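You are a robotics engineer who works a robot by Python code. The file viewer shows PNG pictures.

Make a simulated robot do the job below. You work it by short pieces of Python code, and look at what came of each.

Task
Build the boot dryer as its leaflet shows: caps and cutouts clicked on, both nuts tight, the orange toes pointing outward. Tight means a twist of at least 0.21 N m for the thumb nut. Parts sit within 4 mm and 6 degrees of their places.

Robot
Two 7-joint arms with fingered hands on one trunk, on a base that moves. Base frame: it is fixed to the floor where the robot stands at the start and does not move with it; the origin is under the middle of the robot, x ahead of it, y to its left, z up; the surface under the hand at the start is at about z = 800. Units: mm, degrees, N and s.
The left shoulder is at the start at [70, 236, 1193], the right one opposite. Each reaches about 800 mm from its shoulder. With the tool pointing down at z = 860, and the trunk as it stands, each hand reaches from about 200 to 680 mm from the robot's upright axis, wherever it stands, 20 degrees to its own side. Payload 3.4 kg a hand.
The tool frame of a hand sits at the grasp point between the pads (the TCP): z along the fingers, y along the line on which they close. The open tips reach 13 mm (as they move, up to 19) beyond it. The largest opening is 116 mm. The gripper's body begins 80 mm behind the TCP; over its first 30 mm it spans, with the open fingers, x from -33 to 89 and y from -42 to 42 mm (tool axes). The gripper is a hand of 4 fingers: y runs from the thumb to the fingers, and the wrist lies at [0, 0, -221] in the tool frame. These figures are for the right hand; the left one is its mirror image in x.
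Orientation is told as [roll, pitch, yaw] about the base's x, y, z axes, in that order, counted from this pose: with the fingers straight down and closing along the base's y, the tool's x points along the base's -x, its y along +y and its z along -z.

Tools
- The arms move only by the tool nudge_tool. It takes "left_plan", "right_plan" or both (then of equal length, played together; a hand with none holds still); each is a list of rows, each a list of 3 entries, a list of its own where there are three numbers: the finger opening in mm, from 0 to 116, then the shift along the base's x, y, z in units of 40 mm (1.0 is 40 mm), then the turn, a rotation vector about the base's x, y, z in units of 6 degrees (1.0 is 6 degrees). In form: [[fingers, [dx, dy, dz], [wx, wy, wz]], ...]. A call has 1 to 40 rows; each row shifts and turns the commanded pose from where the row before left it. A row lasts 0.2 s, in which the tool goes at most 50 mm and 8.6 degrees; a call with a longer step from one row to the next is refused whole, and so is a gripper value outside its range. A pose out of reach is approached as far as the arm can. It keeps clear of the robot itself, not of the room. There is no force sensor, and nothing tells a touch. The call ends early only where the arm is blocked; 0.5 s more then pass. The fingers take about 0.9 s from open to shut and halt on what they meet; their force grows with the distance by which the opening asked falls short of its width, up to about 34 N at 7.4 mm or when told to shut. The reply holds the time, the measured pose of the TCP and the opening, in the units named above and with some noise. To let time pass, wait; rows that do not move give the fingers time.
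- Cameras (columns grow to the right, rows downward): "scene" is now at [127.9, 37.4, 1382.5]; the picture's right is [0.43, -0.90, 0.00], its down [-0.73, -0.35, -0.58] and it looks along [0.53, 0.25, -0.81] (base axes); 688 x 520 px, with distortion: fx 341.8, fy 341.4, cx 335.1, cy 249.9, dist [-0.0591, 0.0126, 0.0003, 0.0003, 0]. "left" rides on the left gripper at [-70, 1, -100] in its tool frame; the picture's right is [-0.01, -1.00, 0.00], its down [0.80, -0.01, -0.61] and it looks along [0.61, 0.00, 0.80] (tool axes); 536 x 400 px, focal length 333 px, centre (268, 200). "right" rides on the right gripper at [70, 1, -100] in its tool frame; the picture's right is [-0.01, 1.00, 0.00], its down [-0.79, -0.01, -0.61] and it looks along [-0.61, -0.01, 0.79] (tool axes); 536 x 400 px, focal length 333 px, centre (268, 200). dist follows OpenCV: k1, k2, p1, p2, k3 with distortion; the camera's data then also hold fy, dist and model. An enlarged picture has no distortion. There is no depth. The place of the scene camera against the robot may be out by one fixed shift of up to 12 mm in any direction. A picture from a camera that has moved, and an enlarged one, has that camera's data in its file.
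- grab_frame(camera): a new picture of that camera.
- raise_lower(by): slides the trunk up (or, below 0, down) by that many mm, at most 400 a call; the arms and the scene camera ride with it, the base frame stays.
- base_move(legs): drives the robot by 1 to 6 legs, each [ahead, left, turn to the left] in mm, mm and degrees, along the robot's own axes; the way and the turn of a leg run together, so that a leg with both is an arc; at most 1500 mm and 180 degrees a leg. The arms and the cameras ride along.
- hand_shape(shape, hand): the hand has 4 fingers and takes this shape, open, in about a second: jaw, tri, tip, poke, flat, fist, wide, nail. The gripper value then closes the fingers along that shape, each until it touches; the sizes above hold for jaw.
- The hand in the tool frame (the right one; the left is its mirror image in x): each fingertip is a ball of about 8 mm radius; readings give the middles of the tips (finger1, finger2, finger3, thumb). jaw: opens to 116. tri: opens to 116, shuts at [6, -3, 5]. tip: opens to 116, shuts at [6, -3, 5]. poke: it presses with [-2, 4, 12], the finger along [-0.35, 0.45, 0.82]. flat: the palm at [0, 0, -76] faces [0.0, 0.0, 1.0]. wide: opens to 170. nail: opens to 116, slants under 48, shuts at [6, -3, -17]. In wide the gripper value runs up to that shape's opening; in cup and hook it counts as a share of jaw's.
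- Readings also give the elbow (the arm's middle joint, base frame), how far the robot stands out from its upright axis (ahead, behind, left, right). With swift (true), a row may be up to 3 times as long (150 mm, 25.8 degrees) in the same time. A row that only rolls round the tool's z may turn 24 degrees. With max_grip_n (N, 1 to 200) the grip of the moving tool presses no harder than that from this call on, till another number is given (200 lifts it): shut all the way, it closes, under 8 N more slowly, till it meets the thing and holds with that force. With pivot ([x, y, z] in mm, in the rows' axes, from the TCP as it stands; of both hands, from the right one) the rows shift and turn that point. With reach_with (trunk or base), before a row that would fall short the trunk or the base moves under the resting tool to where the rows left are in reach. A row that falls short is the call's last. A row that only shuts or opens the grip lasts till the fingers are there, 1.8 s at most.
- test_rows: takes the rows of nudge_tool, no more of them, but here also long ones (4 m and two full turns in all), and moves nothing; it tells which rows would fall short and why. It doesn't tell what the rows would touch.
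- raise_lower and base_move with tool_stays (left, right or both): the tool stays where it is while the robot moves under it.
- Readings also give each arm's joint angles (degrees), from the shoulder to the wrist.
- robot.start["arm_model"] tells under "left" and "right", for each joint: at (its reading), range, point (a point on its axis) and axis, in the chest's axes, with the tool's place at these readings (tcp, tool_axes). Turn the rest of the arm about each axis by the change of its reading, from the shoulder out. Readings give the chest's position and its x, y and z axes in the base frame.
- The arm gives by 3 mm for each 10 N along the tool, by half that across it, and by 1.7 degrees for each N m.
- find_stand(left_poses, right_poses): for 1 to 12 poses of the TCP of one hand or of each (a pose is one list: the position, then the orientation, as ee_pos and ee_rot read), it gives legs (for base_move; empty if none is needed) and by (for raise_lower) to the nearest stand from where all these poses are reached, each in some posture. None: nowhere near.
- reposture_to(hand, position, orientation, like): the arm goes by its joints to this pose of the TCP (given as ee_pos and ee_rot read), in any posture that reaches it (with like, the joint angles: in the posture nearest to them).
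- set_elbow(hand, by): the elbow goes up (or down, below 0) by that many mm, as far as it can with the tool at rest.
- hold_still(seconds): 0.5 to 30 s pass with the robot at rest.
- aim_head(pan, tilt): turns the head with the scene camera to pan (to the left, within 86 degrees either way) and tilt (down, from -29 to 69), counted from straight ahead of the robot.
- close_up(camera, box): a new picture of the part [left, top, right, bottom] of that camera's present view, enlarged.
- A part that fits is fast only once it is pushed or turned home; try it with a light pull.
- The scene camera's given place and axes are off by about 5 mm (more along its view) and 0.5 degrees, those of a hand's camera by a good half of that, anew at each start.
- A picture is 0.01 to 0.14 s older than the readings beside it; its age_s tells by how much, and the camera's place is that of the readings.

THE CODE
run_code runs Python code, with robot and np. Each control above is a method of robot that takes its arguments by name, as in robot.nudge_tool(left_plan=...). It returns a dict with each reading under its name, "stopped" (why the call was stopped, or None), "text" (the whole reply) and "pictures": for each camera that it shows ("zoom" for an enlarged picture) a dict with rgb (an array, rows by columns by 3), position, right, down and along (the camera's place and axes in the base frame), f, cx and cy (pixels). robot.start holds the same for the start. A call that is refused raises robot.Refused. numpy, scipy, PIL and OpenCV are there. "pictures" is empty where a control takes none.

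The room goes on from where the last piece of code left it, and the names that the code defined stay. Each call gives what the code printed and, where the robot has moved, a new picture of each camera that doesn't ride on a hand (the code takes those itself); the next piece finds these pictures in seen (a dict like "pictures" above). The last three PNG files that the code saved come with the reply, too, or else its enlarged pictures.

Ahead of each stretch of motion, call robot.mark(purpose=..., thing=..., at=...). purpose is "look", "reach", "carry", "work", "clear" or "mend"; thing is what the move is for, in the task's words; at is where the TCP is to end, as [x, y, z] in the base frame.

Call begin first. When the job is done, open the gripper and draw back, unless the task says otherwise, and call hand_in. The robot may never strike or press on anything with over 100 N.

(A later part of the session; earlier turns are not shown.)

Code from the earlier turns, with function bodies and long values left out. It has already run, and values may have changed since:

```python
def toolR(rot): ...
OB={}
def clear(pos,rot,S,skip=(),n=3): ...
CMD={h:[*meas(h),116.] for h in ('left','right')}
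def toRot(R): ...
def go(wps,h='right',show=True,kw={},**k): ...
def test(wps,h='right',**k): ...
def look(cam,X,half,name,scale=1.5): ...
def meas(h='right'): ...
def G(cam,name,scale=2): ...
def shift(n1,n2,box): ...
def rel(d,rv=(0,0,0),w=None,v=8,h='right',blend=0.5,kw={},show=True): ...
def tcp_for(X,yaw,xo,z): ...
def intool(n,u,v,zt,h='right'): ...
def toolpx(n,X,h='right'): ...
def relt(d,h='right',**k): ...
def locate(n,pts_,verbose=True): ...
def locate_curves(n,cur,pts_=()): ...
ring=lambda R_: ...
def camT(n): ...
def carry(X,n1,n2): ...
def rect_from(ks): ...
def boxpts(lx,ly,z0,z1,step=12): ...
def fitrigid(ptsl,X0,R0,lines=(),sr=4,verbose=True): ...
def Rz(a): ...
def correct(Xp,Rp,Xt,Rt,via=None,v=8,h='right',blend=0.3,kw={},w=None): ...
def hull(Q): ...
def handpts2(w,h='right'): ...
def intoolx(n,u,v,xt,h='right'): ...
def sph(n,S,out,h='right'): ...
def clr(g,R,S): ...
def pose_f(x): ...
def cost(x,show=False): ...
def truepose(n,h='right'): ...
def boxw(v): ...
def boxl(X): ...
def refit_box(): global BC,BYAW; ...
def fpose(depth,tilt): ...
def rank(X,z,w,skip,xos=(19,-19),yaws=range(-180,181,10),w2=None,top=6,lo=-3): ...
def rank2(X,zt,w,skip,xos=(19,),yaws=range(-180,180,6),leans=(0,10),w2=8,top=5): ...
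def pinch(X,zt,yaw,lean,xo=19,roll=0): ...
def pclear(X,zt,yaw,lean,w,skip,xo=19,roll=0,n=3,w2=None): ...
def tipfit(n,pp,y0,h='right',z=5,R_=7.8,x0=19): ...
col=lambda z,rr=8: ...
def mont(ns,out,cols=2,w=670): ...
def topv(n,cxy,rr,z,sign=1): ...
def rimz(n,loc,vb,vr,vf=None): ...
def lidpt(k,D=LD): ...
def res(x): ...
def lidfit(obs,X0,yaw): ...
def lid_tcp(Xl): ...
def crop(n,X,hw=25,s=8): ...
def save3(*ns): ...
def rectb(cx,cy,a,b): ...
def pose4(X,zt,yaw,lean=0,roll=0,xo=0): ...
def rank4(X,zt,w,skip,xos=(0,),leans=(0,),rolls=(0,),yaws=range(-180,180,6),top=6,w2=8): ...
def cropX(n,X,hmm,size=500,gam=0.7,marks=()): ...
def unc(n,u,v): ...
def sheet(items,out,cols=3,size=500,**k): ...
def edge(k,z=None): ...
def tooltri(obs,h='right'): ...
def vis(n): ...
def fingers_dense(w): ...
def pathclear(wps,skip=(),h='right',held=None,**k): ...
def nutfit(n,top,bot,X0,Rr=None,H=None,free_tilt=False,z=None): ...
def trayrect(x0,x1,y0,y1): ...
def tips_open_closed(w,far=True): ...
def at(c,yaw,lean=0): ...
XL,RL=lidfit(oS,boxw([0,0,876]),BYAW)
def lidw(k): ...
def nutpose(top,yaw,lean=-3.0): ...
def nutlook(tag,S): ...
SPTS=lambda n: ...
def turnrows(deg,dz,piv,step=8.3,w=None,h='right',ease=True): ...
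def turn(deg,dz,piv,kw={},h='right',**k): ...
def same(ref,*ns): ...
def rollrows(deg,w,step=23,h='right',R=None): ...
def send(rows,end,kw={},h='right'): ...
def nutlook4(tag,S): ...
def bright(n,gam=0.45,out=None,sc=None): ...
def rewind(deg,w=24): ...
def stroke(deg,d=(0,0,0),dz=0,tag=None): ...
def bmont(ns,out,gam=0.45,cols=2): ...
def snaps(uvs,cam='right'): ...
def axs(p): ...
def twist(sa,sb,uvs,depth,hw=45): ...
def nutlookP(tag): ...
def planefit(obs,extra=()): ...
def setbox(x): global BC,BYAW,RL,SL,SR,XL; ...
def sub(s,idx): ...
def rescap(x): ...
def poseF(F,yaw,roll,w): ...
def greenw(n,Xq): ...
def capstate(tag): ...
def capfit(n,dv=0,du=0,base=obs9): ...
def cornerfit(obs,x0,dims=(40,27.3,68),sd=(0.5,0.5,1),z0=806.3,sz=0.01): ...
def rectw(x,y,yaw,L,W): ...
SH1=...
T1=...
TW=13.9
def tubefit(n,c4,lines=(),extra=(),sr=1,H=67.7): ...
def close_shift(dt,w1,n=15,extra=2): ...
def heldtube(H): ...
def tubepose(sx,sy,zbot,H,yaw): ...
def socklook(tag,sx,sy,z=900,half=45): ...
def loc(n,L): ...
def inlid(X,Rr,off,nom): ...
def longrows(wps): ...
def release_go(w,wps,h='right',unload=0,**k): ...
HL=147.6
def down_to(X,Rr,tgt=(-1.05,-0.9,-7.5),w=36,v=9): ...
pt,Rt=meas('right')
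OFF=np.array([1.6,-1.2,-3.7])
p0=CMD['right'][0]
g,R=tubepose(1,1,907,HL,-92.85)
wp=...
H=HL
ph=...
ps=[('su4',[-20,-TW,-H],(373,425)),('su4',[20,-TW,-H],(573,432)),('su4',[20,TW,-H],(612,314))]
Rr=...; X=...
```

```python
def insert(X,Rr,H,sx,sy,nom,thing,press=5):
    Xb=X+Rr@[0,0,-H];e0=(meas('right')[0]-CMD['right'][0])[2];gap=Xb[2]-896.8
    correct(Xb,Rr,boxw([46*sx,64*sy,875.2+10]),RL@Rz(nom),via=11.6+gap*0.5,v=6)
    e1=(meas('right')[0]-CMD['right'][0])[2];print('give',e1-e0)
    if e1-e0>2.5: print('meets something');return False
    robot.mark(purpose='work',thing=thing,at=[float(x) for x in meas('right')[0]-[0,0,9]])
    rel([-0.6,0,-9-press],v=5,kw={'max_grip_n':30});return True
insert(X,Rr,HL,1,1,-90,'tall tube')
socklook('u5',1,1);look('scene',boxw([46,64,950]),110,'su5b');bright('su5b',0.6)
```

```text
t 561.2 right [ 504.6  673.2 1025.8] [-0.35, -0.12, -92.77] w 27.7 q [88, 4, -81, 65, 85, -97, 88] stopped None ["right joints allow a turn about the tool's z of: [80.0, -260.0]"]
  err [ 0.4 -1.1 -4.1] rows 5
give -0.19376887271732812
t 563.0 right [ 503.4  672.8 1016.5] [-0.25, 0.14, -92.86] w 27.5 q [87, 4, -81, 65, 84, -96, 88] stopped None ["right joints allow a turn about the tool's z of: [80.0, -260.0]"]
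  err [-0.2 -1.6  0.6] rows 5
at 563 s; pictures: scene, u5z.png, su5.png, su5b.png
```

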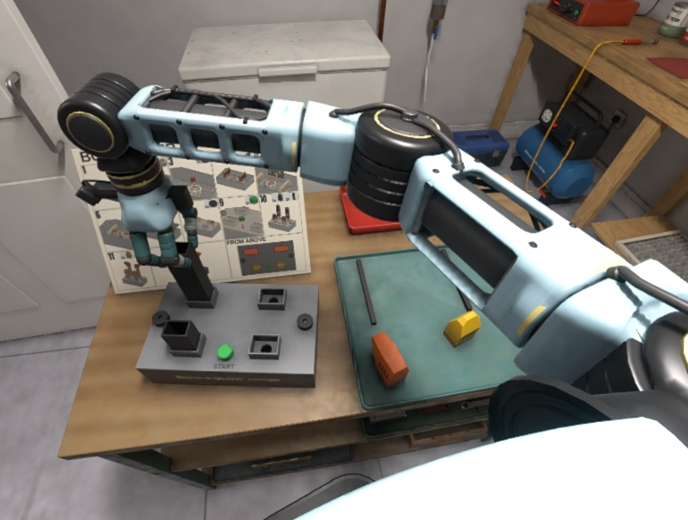

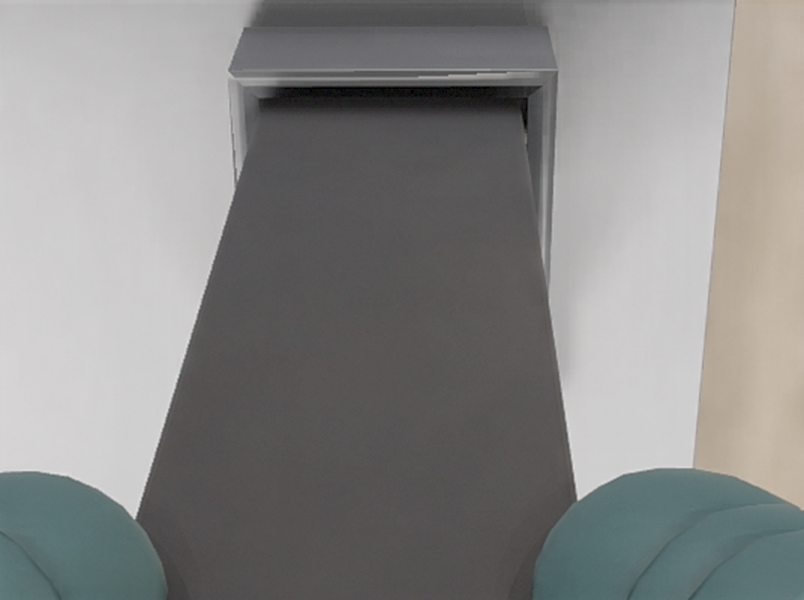

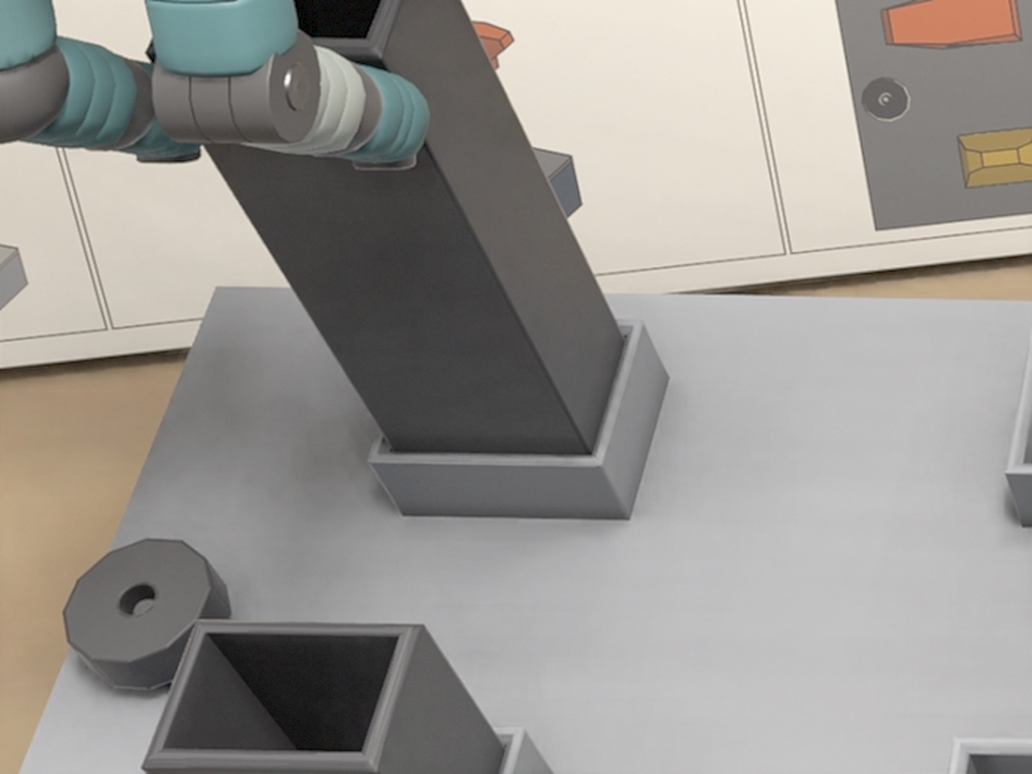

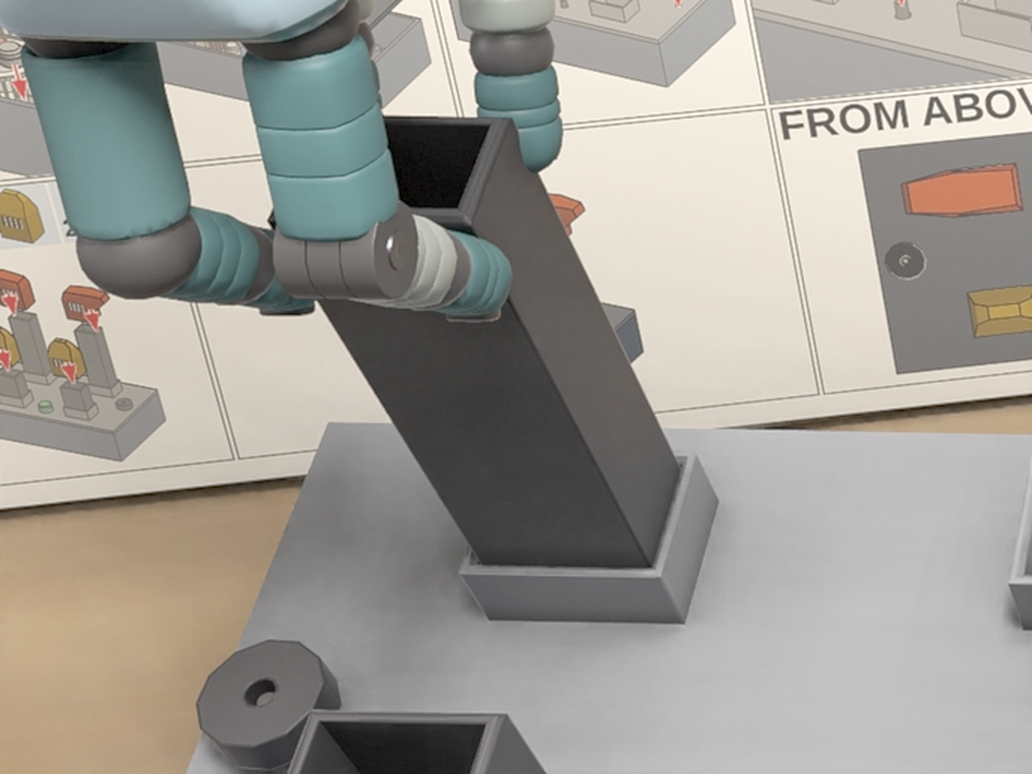

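```python
OB['tBL']=(rectb(46,64,13.9,20),875,1023.5)
g,R=pose4(T1[:2],954.3-12.3,T1[2],xo=-1.05);print(g)
p0=CMD['right'][0];hov=g+[0,0,28]-OFF;CMD['right'][2]=36
wp=[(p0+[0.5,0,38],None,38,14),(p0+[0,-70,52],None,38,45),(np.array([500,250,1050]),toolR([0,0,-55]),38,48),(hov+[8,55,22],R,38,48),(hov,R,38,20)]
print(pathclear(wp,skip=('tBL',)));test(wp)
Rp=toolR([0,0,-92.85])
print(robot.test_rows(right_plan=longrows([(p0+[0,0,40],CMD['right'][1]),([500,250,1050],toolR([0,0,-55])),(hov,R),(g,R),(g+[0,0,60],R),(g+[5,50,115],R),([490,250,1068],toolR([0,0,-60])),(boxw([46,-64,1052]),Rp),(boxw([46,-64,1012]),Rp)]))['text'])
```

```text
[453.2 -21.9 946.5]
[(14.0, 't1', 21), (33.2, 'leaflet', 2), (77.7, 'tFL', 0), (95.5, 'y1t', 22)]
23 every row is in reach
right fingertips at the last pose, as now bent (base frame): [[444.0, 4.0, 971.0], [477.0, -14.0, 970.0], [459.0, -47.0, 970.0], [427.0, -29.0, 970.0]]
every row is in reach
right fingertips at the last pose, as now bent (base frame): [[517.0, 561.0, 1005.0], [514.0, 523.0, 1004.0], [477.0, 526.0, 1004.0], [480.0, 563.0, 1004.0]]
at 563 s; pictures: scene
```

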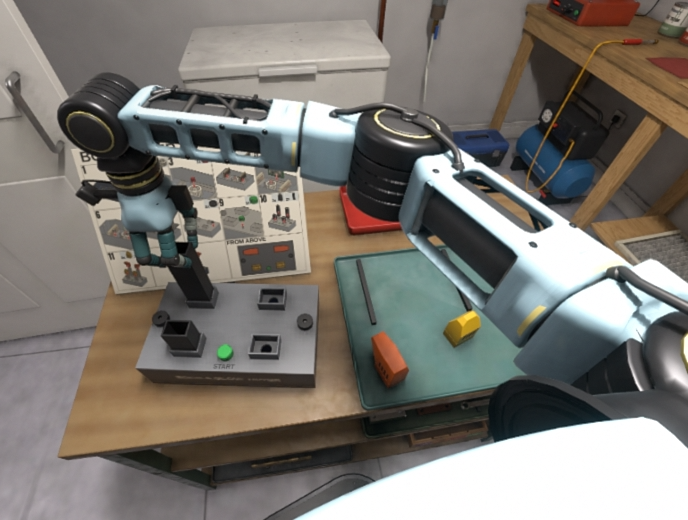

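```python
robot.mark(purpose='reach',thing='tall tube',at=[float(x) for x in g])
release_go(36,wp,unload=3)
G('right','v1');look('right',[T1[0],T1[1],950],45,'v1z');bright('v1z',0.6);look('scene',[453,609,930],170,'sB7')
```

```text
t 569.0 right [452.6 -22.  974.9] [0.16, 0.33, -28.4] w 37.9 q [79, 132, -90, 112, 94, -79, -57] stopped None ["right joints allow a turn about the tool's z of: [230.0, -110.0]"]
  err [ 1.  -1.3 -3.3] rows 25
at 569 s; pictures: scene, v1.png, v1z.png, sB7.png
```

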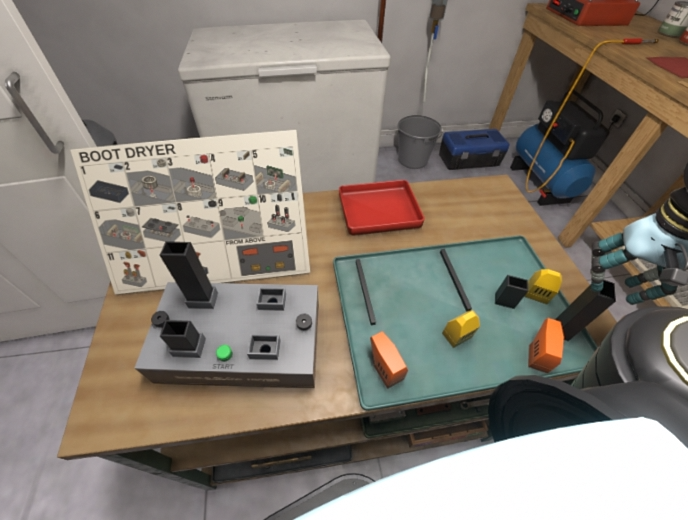

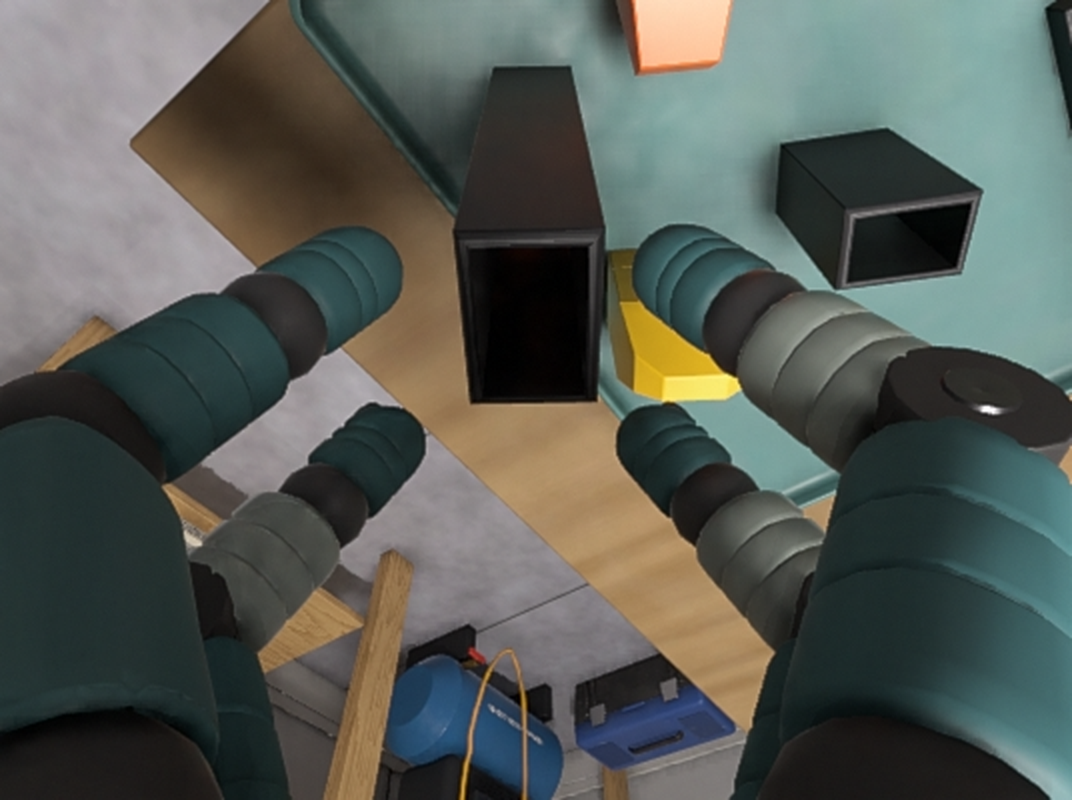

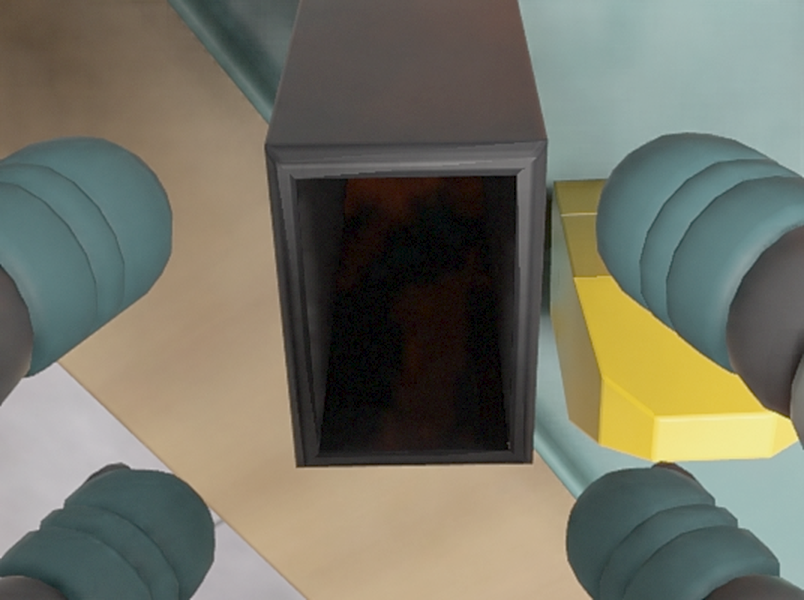

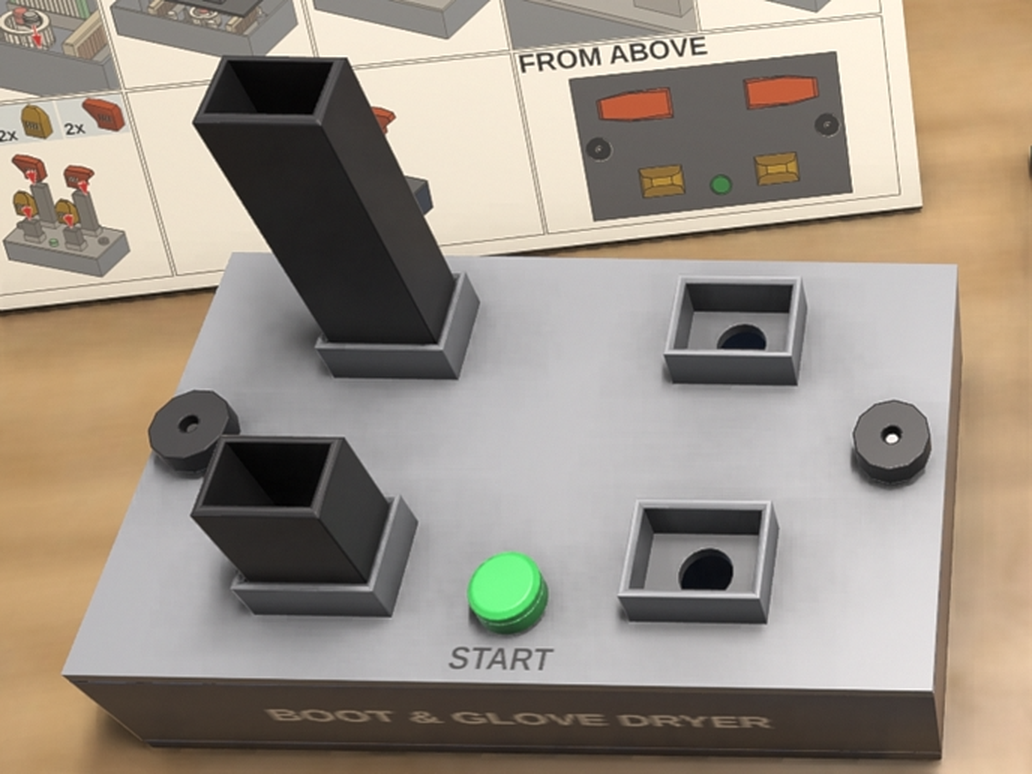

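```python
look('scene',[455,190,840],50,'sy2');look('scene',[543,-5,840],50,'sy1');look('scene',[395,338,838],55,'so1');look('scene',[415,40,838],55,'so2')
X,Rr=tubefit('v1z',[(264,145),(549,139),(533,463),(297,467)],extra=[('v1',[-20,-TW,-HL],(493,67)),('v1',[-20,TW,-HL],(571,66))],H=HL)
down_to(X,Rr,tgt=(-1.05,-0.6,-7.5))
pt,Rt=meas('right');look('right',pt+Rt@[-1,-1,0],45,'v2z');bright('v2z',0.6);G('right','v2')
```

```text
pos [453.89, -21.09, 955.58] rot vs nominal [-0.16, -0.23, 0.86] sd [0.22, 0.14, 0.45, 0.16, 0.15, 0.23] res [1, -1, -1, 0, 0, 1, 0, 0, 0, 0, 0, -1]
  top in tool [-0.84, 1.39, 19.32] turn in tool [0.04, -0.28, -0.86]
move [ 0.2  2.  26.8] 0.856352569670131
t 570.6 right [453.2 -19.5 946.4] [0.1, 0.36, -27.26] w 37.4 q [80, 131, -96, 112, 92, -75, -57] stopped None ["right joints allow a turn about the tool's z of: [230.0, -110.0]"]
  err [ 1.  -0.7 -5. ] rows 5
at 571 s; pictures: scene, so2.png, v2z.png, v2.png
```

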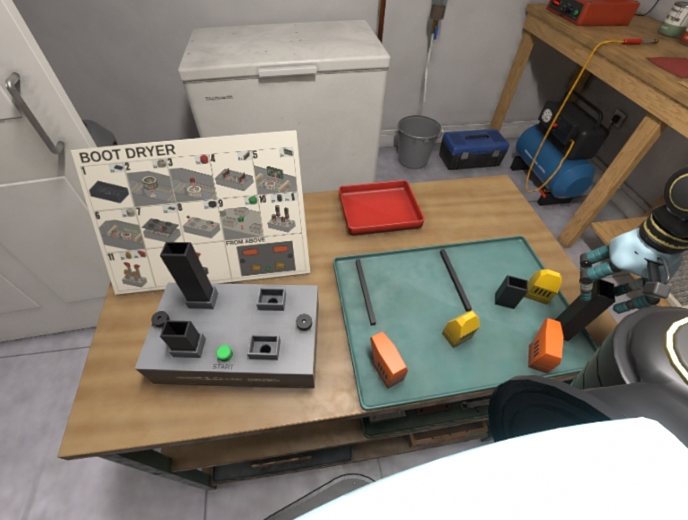

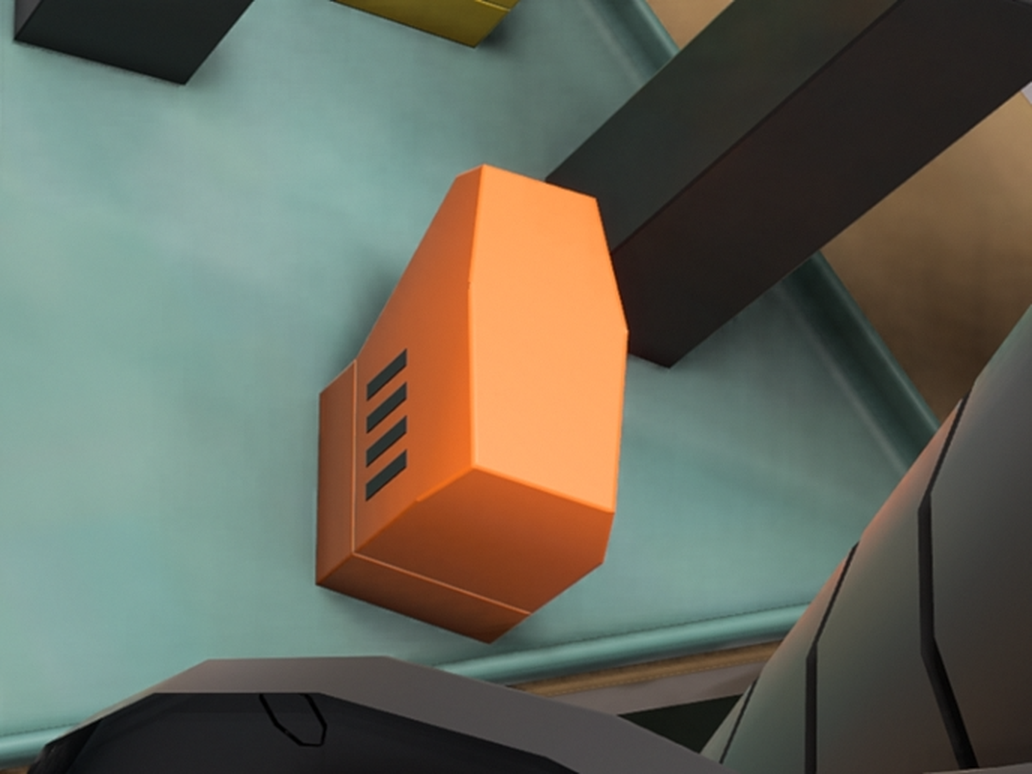

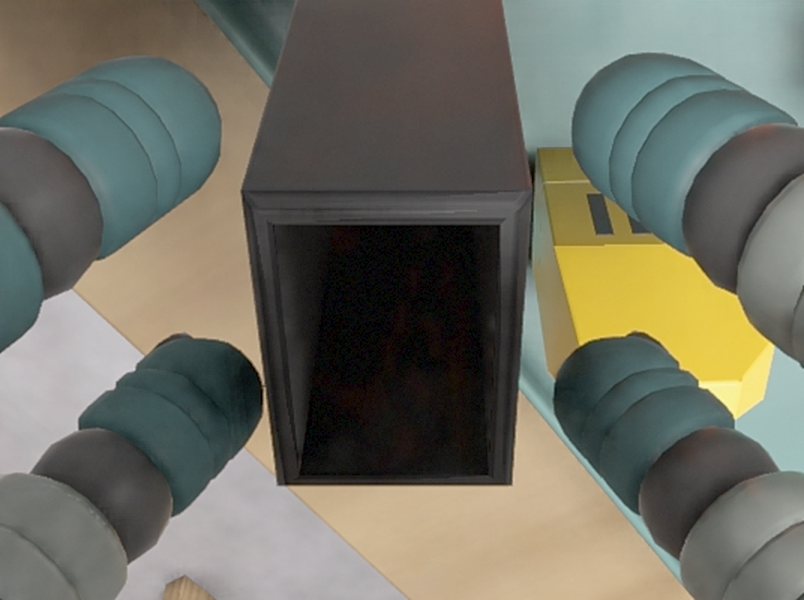

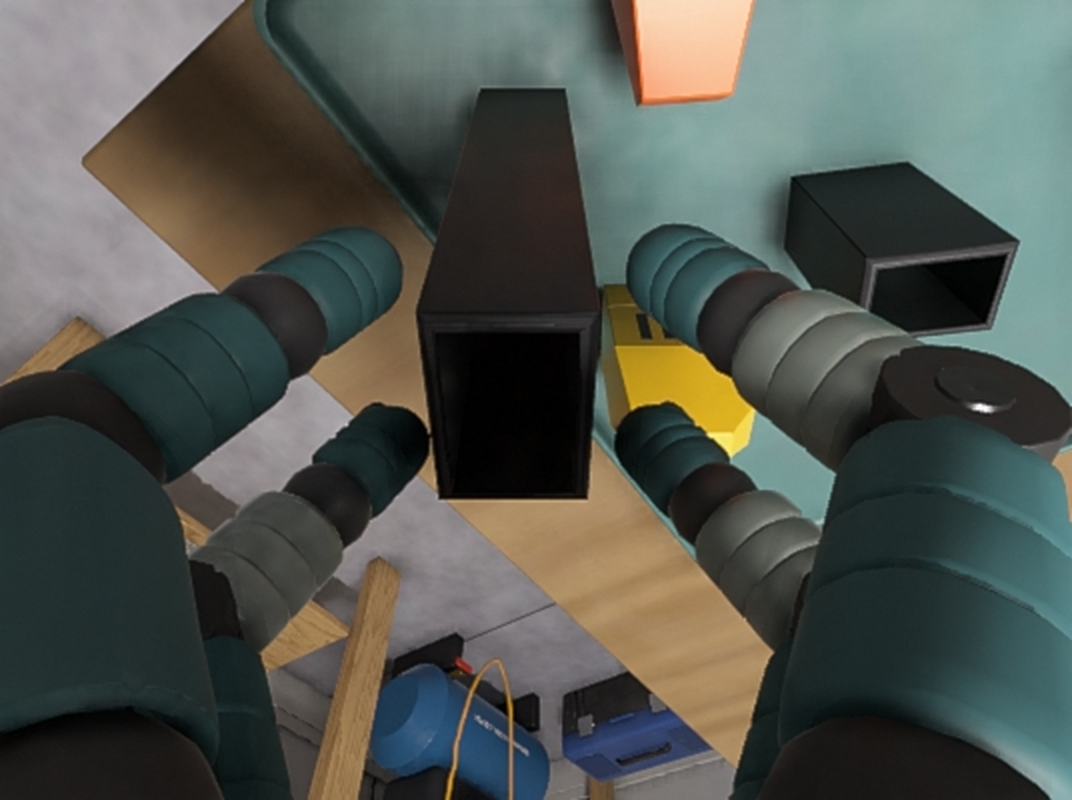

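```python
X,Rr=tubefit('v2z',[(242,192),(533,191),(513,485),(277,485)],extra=[('v2',[-20,-TW,-HL],(479,88)),('v2',[-20,TW,-HL],(565,89))],H=HL)
pt,Rt=meas('right');d=Rt.T@(X-pt)-[-1.05,-0.9,0];d[2]=0;print(d)
close_shift(d,33,n=18)
pt,Rt=meas('right');look('right',pt+Rt@[-1,-1,0],45,'v3z');bright('v3z',0.6);G('right','v3')
```

```text
pos [454.56, -22.41, 954.36] rot vs nominal [-0.19, -0.1, -0.31] sd [0.24, 0.17, 0.39, 0.15, 0.14, 0.26] res [1, -1, -1, 0, -1, 1, 1, 1, 1, 0, -1, -1]
  top in tool [-2.49, -1.99, -8.01] turn in tool [0.12, -0.17, 0.31]
[-1.4 -1.1  0. ]
t 572.0 right [452.5 -19.4 947.4] [0.05, 0.34, -27.28] w 27.7 q [80, 131, -96, 112, 92, -75, -57] stopped None ["right joints allow a turn about the tool's z of: [230.0, -110.0]"]
  err [-0.6  1.  -4. ] yaw err -0.83 [[19.1, 18.3, 3.5], [-19.2, 19.2, 4.7], [-18.1, -19.1, 4.3], [18.4, -20.7, 2.5]] ["right joints allow a turn about the tool's z of: [230.0, -110.0]"]
at 572 s; pictures: scene, v3z.png, v3.png
```

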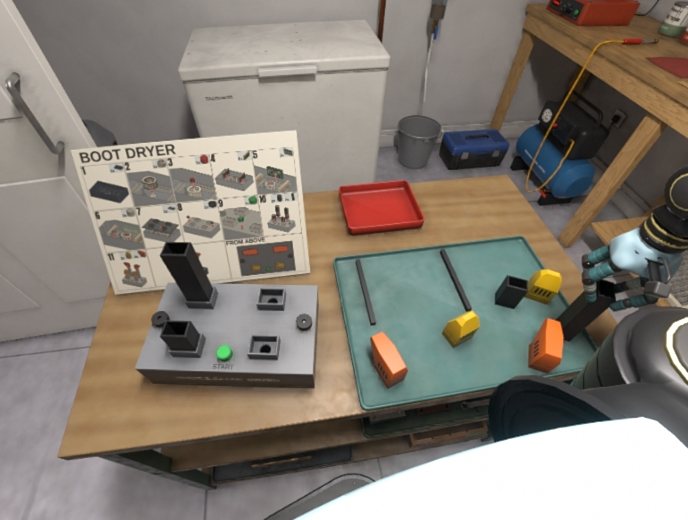

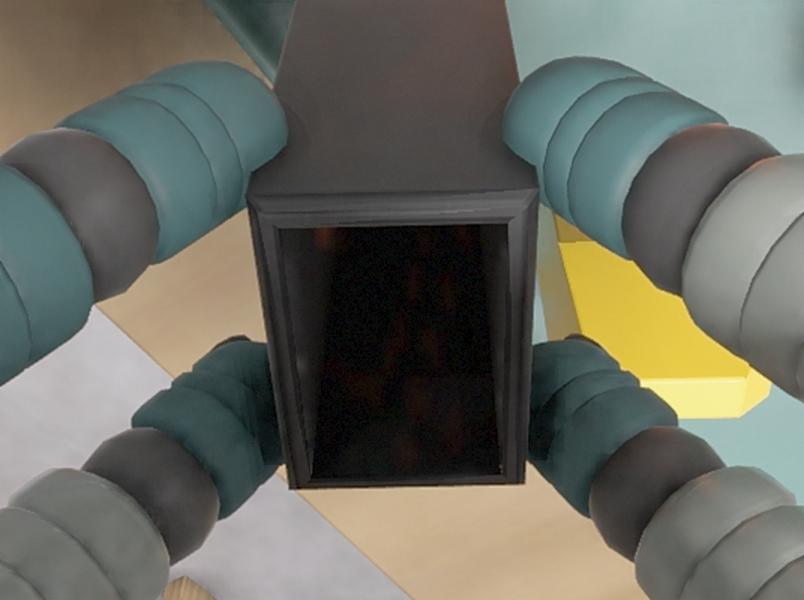

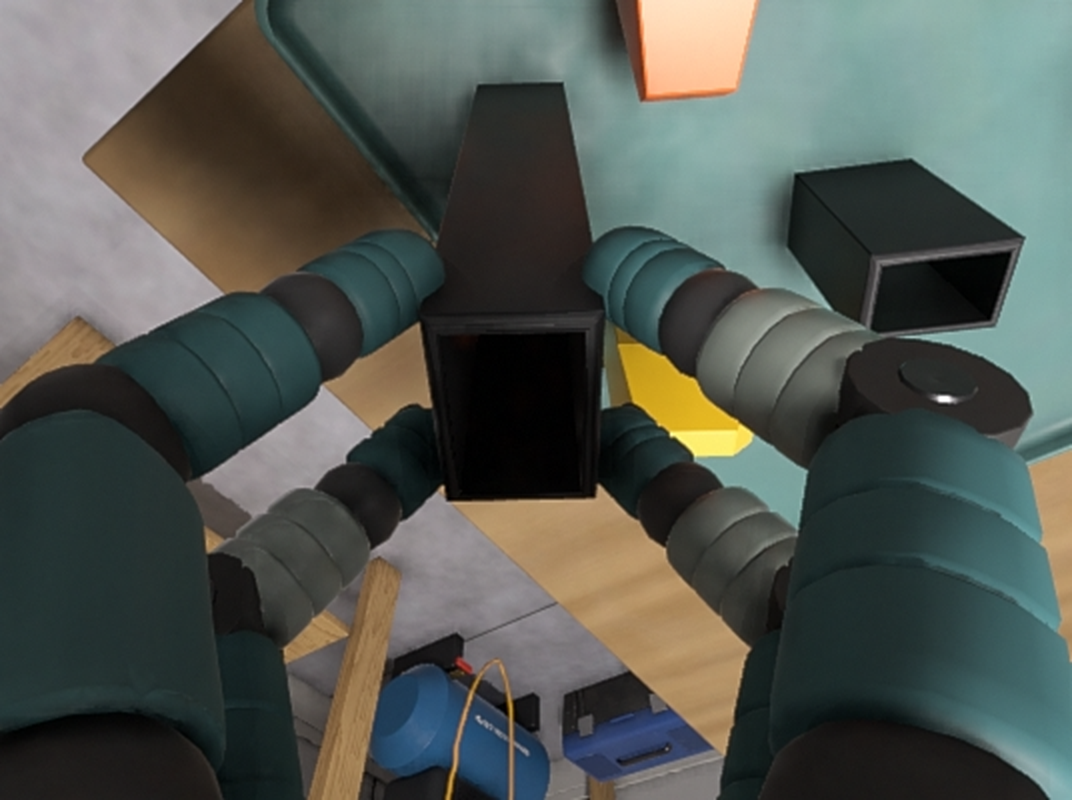

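```python
X,Rr=tubefit('v3z',[(246,195),(539,189),(525,484),(289,490)],extra=[('v3',[-20,-TW,-HL],(476,84)),('v3',[-20,TW,-HL],(562,83))],H=HL)
pt,Rt=meas('right');HT=Rt.T@(X-pt);HR=Rt.T@Rr
OB.pop('t1',None);OFF=np.array([1.0,-0.8,-3.8])
p0=CMD['right'][0]
g,R=tubepose(1,-1,907,HL,-92.85)
wp=[(p0+[1,-1,30],None,None,14),(p0+[3,-1,88],None,None,30),(p0+[12,70,116],Rz(-8)@CMD['right'][1],None,40),(g+[-2,-60,14],R,None,45),(g,R,None,16)]
print(g,pathclear(wp,held=heldtube(HL)));test(wp)
```

```text
pos [453.81, -21.24, 956.3] rot vs nominal [-0.47, 0.55, 0.89] sd [0.21, 0.14, 0.33, 0.14, 0.14, 0.22] res [0, 0, 0, -1, -1, 0, 0, 0, 0, 0, 0, -1]
  top in tool [-1.97, -1.03, -8.92] turn in tool [0.67, 0.27, -0.89]
[ 497.6  546.4 1049.5] [(13.8, 'sBR', 22), (16.4, 'o2', 0), (21.1, 'rimR', 1), (32.0, 'studR', 19)]
23 every row is in reach
right fingertips at the last pose, as now bent (base frame): [[517.0, 564.0, 1041.0], [515.0, 526.0, 1041.0], [477.0, 529.0, 1040.0], [479.0, 566.0, 1042.0]]
at 572 s; pictures: scene
```

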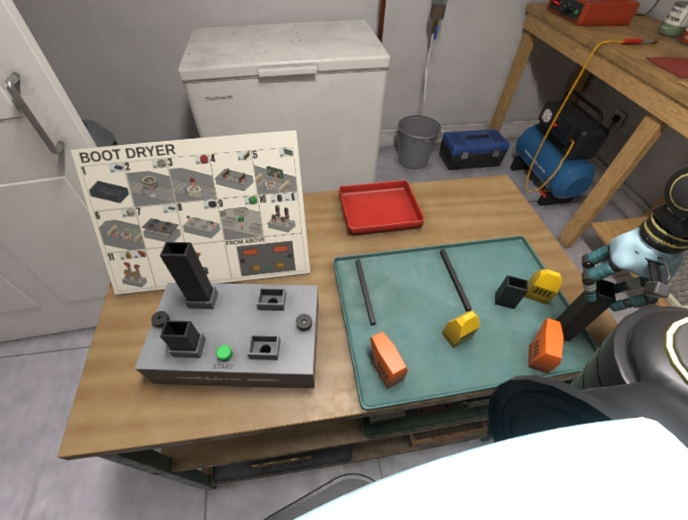

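```python
robot.mark(purpose='carry',thing='tall tube',at=[float(x) for x in g-[0,0,35]])
go(wp)
socklook('v4',1,-1)
```

```text
t 577.8 right [ 498.2  547.4 1045.1] [0.83, 0.09, -94.67] w 27.7 q [86, 32, -77, 100, 87, -101, 98] stopped None ["right joints allow a turn about the tool's z of: [70.0, -270.0]"]
  err [ 0.6  1.  -4.4] rows 23
at 578 s; pictures: scene, v4.png, v4z.png, sv4.png
```

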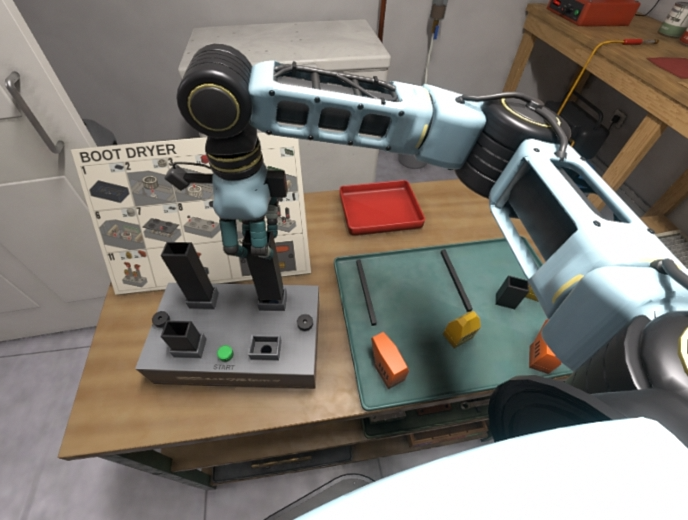

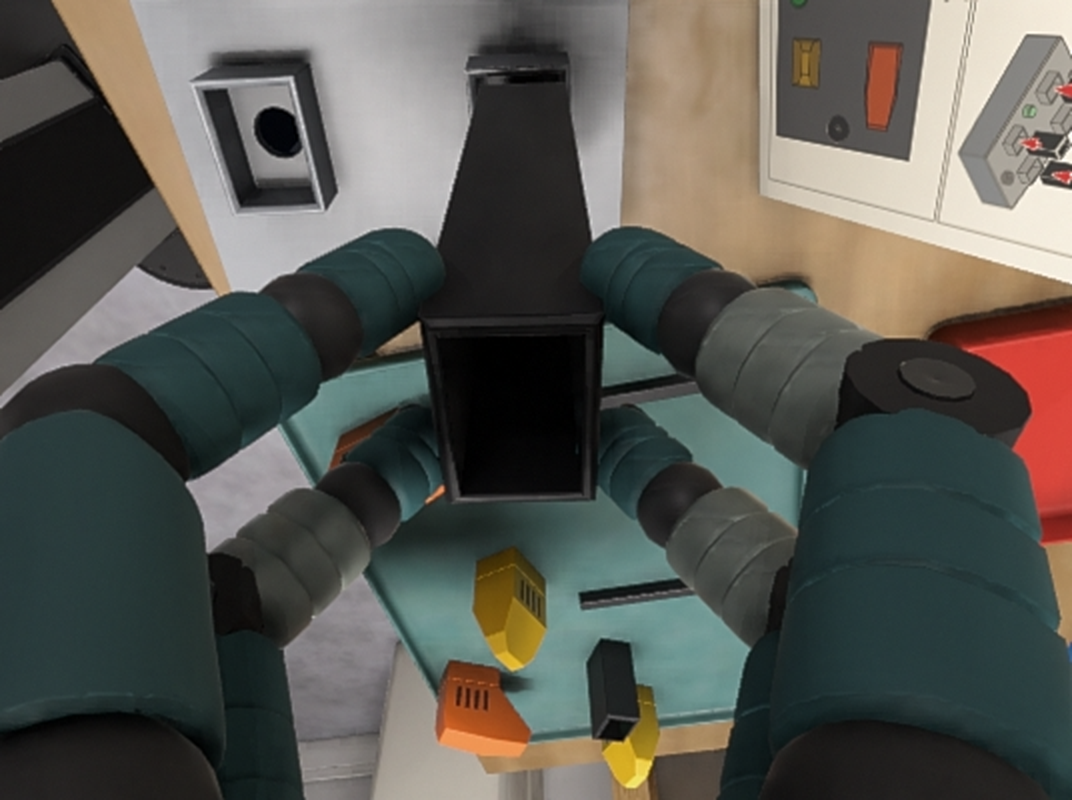

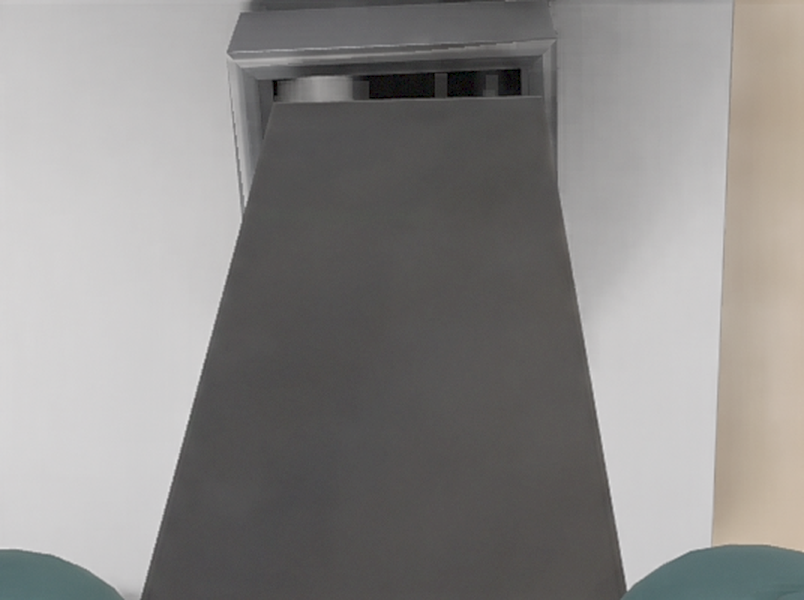

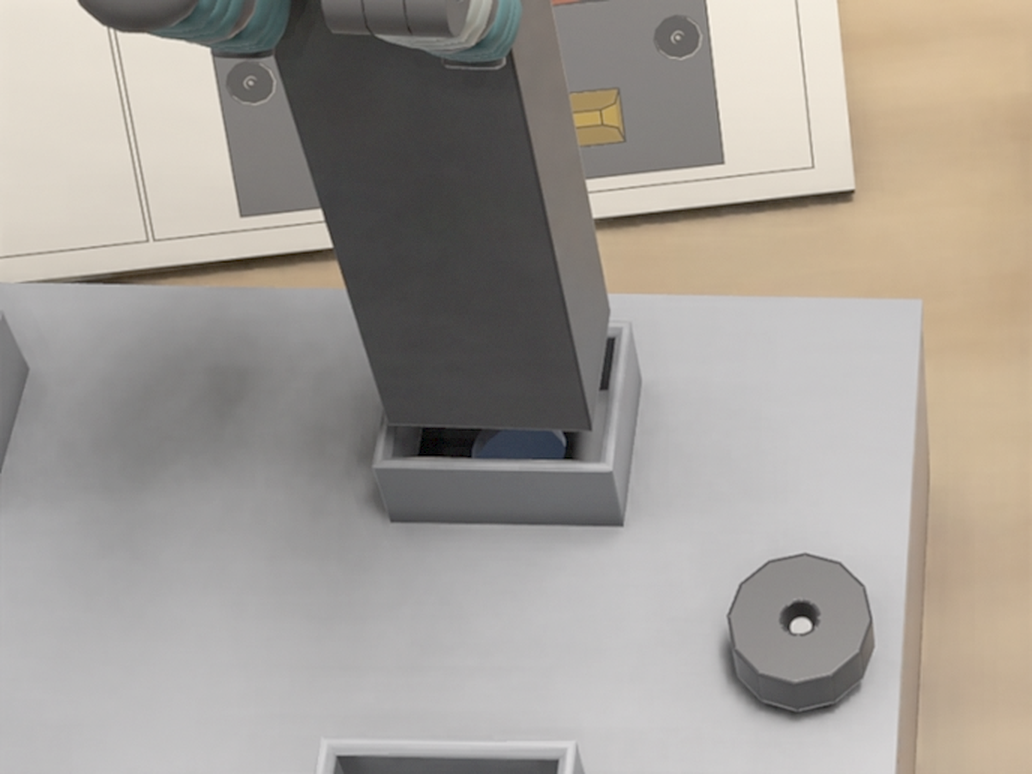

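```python
loc('v4',[('v4z','sBR_FL',226,52),('v4z','sBR_BL',557,38),('v4z','sBR_FL0',241,12),('v4','sFR_BL',294,76),('v4','sFR_BR',326,211),('v4','sFR_FL',191,80),('v4','sFR_FR',235,213),('v4','sFR_BL0',309,62),('v4','sFR_BR0',338,191)])
loc('sv4',[('sv4','sBR_FL',373,467),('sv4','sBR_FR',613,471),('sv4','sBR_BR',631,322),('sv4','sBR_FL0',390,521),('sv4','sBR_FR0',623,526),('sv4','sBR_BR0',642,379),('sv4','lidBR',921,300),('sv4','sFR_BL',321,738),('sv4','sFR_BR',577,742),('sv4','sBL_BR0',29,369)])
H=HL
ph=[('v4',[-20,-TW,0],(421,318)),('v4',[-20,TW,0],(604,314)),('v4z',[-20,-TW,-H],(273,103)),('v4z',[-20,TW,-H],(543,96)),('v4',[20,-TW,0],(446,503)),('v4',[20,TW,0],(595,499))]
ps=[('sv4',[-20,-TW,-H],(388,425)),('sv4',[20,-TW,-H],(590,431)),('sv4',[20,TW,-H],(610,312))]
for pl in (ph,ph+ps):
    X,Rr=fitrigid(pl,boxw([46,-64,1055]),RL@Rz(-90),sr=3);print(inlid(X,Rr,[0,0,-H],-90))
```

```text
cam v4 [0.12, 0.66, 1.42, -0.23, 0.05, -0.09] res [1.7, -0.5, -2.3, 0.3, -0.5, -0.4, 0.7, -0.2, 0.4, 0.8, -0.3, 0.0, -0.8, 2.4, 2.0, 0.6, 1.0, 0.3]
cam sv4 [-0.19, 0.22, 0.68, -0.04, 0.0, -0.05] res [-0.5, 0.2, -1.5, 0.4, -0.2, 0.3, 0.6, 1.5, 0.2, 0.6, -0.5, 0.4, -0.2, -2.5, 1.0, -1.1, -0.3, -0.5, 1.4, -0.2]
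pos [496.8, 542.84, 1052.85] rot vs nominal [0.29, -0.73, -0.76] sd [0.15, 0.39, 0.56, 0.12, 0.11, 0.29] res [-1, 0, 0, 0, 2, -1, -2, 0, 1, -1, 0, 1]
([47.34, -64.14, 30.07], [0.33, -0.72, -0.76])
pos [496.77, 542.54, 1052.38] rot vs nominal [0.38, -0.68, -0.89] sd [0.14, 0.25, 0.31, 0.1, 0.08, 0.25] res [0, 0, 0, 1, 1, -1, -3, 1, 1, -1, 0, 0, 0, -1, 2, 0, 0, -1]
([47.17, -64.22, 29.6], [0.41, -0.66, -0.89])
at 578 s; pictures: none, as the robot has not moved
```

```python
ok=insert(X,Rr,HL,1,-1,-90,'tall tube')
look('scene',boxw([46,-64,950]),110,'sv5b');bright('sv5b',0.6)
OB['tBR']=(rectb(46,-64,13.9,20),875,1023.5)
g,R=pose4(SH1[:2],874-12.3,SH1[2]-180,xo=-1.05);print(g,clear(g,toRot(R),fingers_dense(38),skip=('sh1',)))
p0=CMD['right'][0];hov=g+[0,0,28]-OFF;w_=CMD['right'][2];CMD['right'][2]=36
wp=[(p0+[0.5,0,38],None,38,14),(p0+[2,-70,48],None,38,45),(hov+[-3,60,45],R,38,48),(hov,R,38,20)]
print(pathclear(wp,skip=('tBR',)));print(pathclear(wp));test(wp);CMD['right'][2]=w_
```

```text
t 579.1 right [ 497.7  547.2 1025.1] [0.23, -0.1, -93.98] w 27.7 q [84, 32, -78, 100, 86, -100, 96] stopped None ["right joints allow a turn about the tool's z of: [80.0, -260.0]"]
  err [-0.4 -0.5 -4.7] rows 5
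give -0.33356363528218935
t 580.3 right [ 497.4  547.8 1015.3] [0.29, -0.01, -93.93] w 27.8 q [83, 32, -78, 100, 85, -98, 96] stopped None ["right joints allow a turn about the tool's z of: [80.0, -260.0]"]
  err [-0.   0.1 -0.5] rows 5
[525.9  72.4 866.2] [(17.1, 'y1'), (19.6, 'y1t'), (34.3, 'o2')]
[(13.6, 'sh1', 18), (25.1, 'y1t', 18), (33.9, 'y1', 18), (51.3, 'y2t', 13)]
[(4.1, 'tBR', 0), (13.6, 'sh1', 18), (25.1, 'y1t', 18), (33.9, 'y1', 18)]
19 every row is in reach
right fingertips at the last pose, as now bent (base frame): [[548.0, 84.0, 891.0], [535.0, 49.0, 890.0], [500.0, 62.0, 889.0], [514.0, 97.0, 891.0]]
at 580 s; pictures: scene, sv5b.png
```

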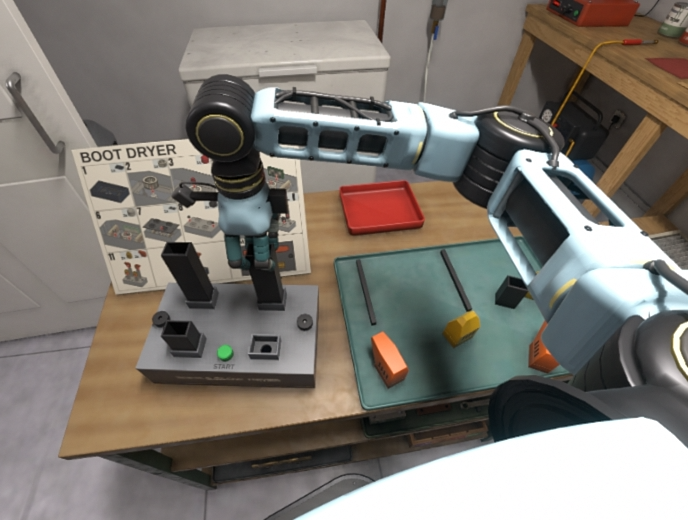

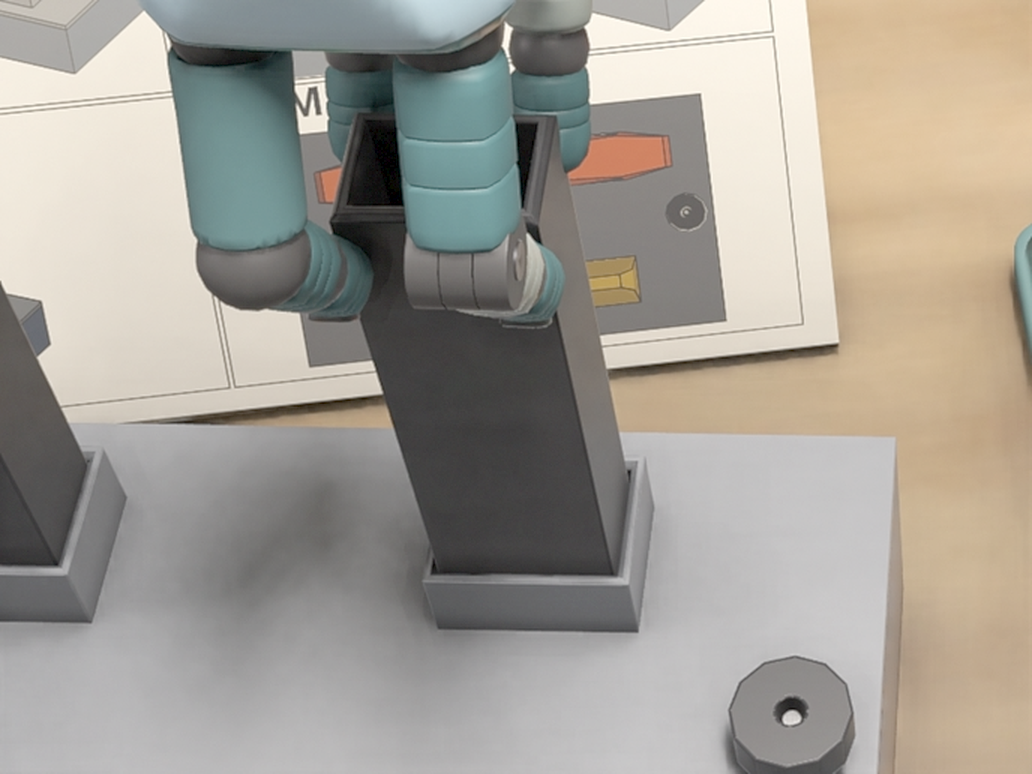

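```python
robot.mark(purpose='reach',thing='short tube',at=[float(x) for x in g])
release_go(36,wp,unload=3)
G('right','w1');look('right',[SH1[0],SH1[1],870],45,'w1z');bright('w1z',0.6);look('scene',[453,609,930],170,'sB8')
```

```text
t 585.6 right [526.2  72.7 892.1] [-0.08, 0.47, -110.67] w 37.9 q [64, 110, -90, 109, 90, -64, 45] stopped None ["right joints allow a turn about the tool's z of: [120.0, -210.0]"]
  err [ 1.3 -0.5 -5.9] rows 21
at 586 s; pictures: scene, w1.png, w1z.png, sB8.png
```

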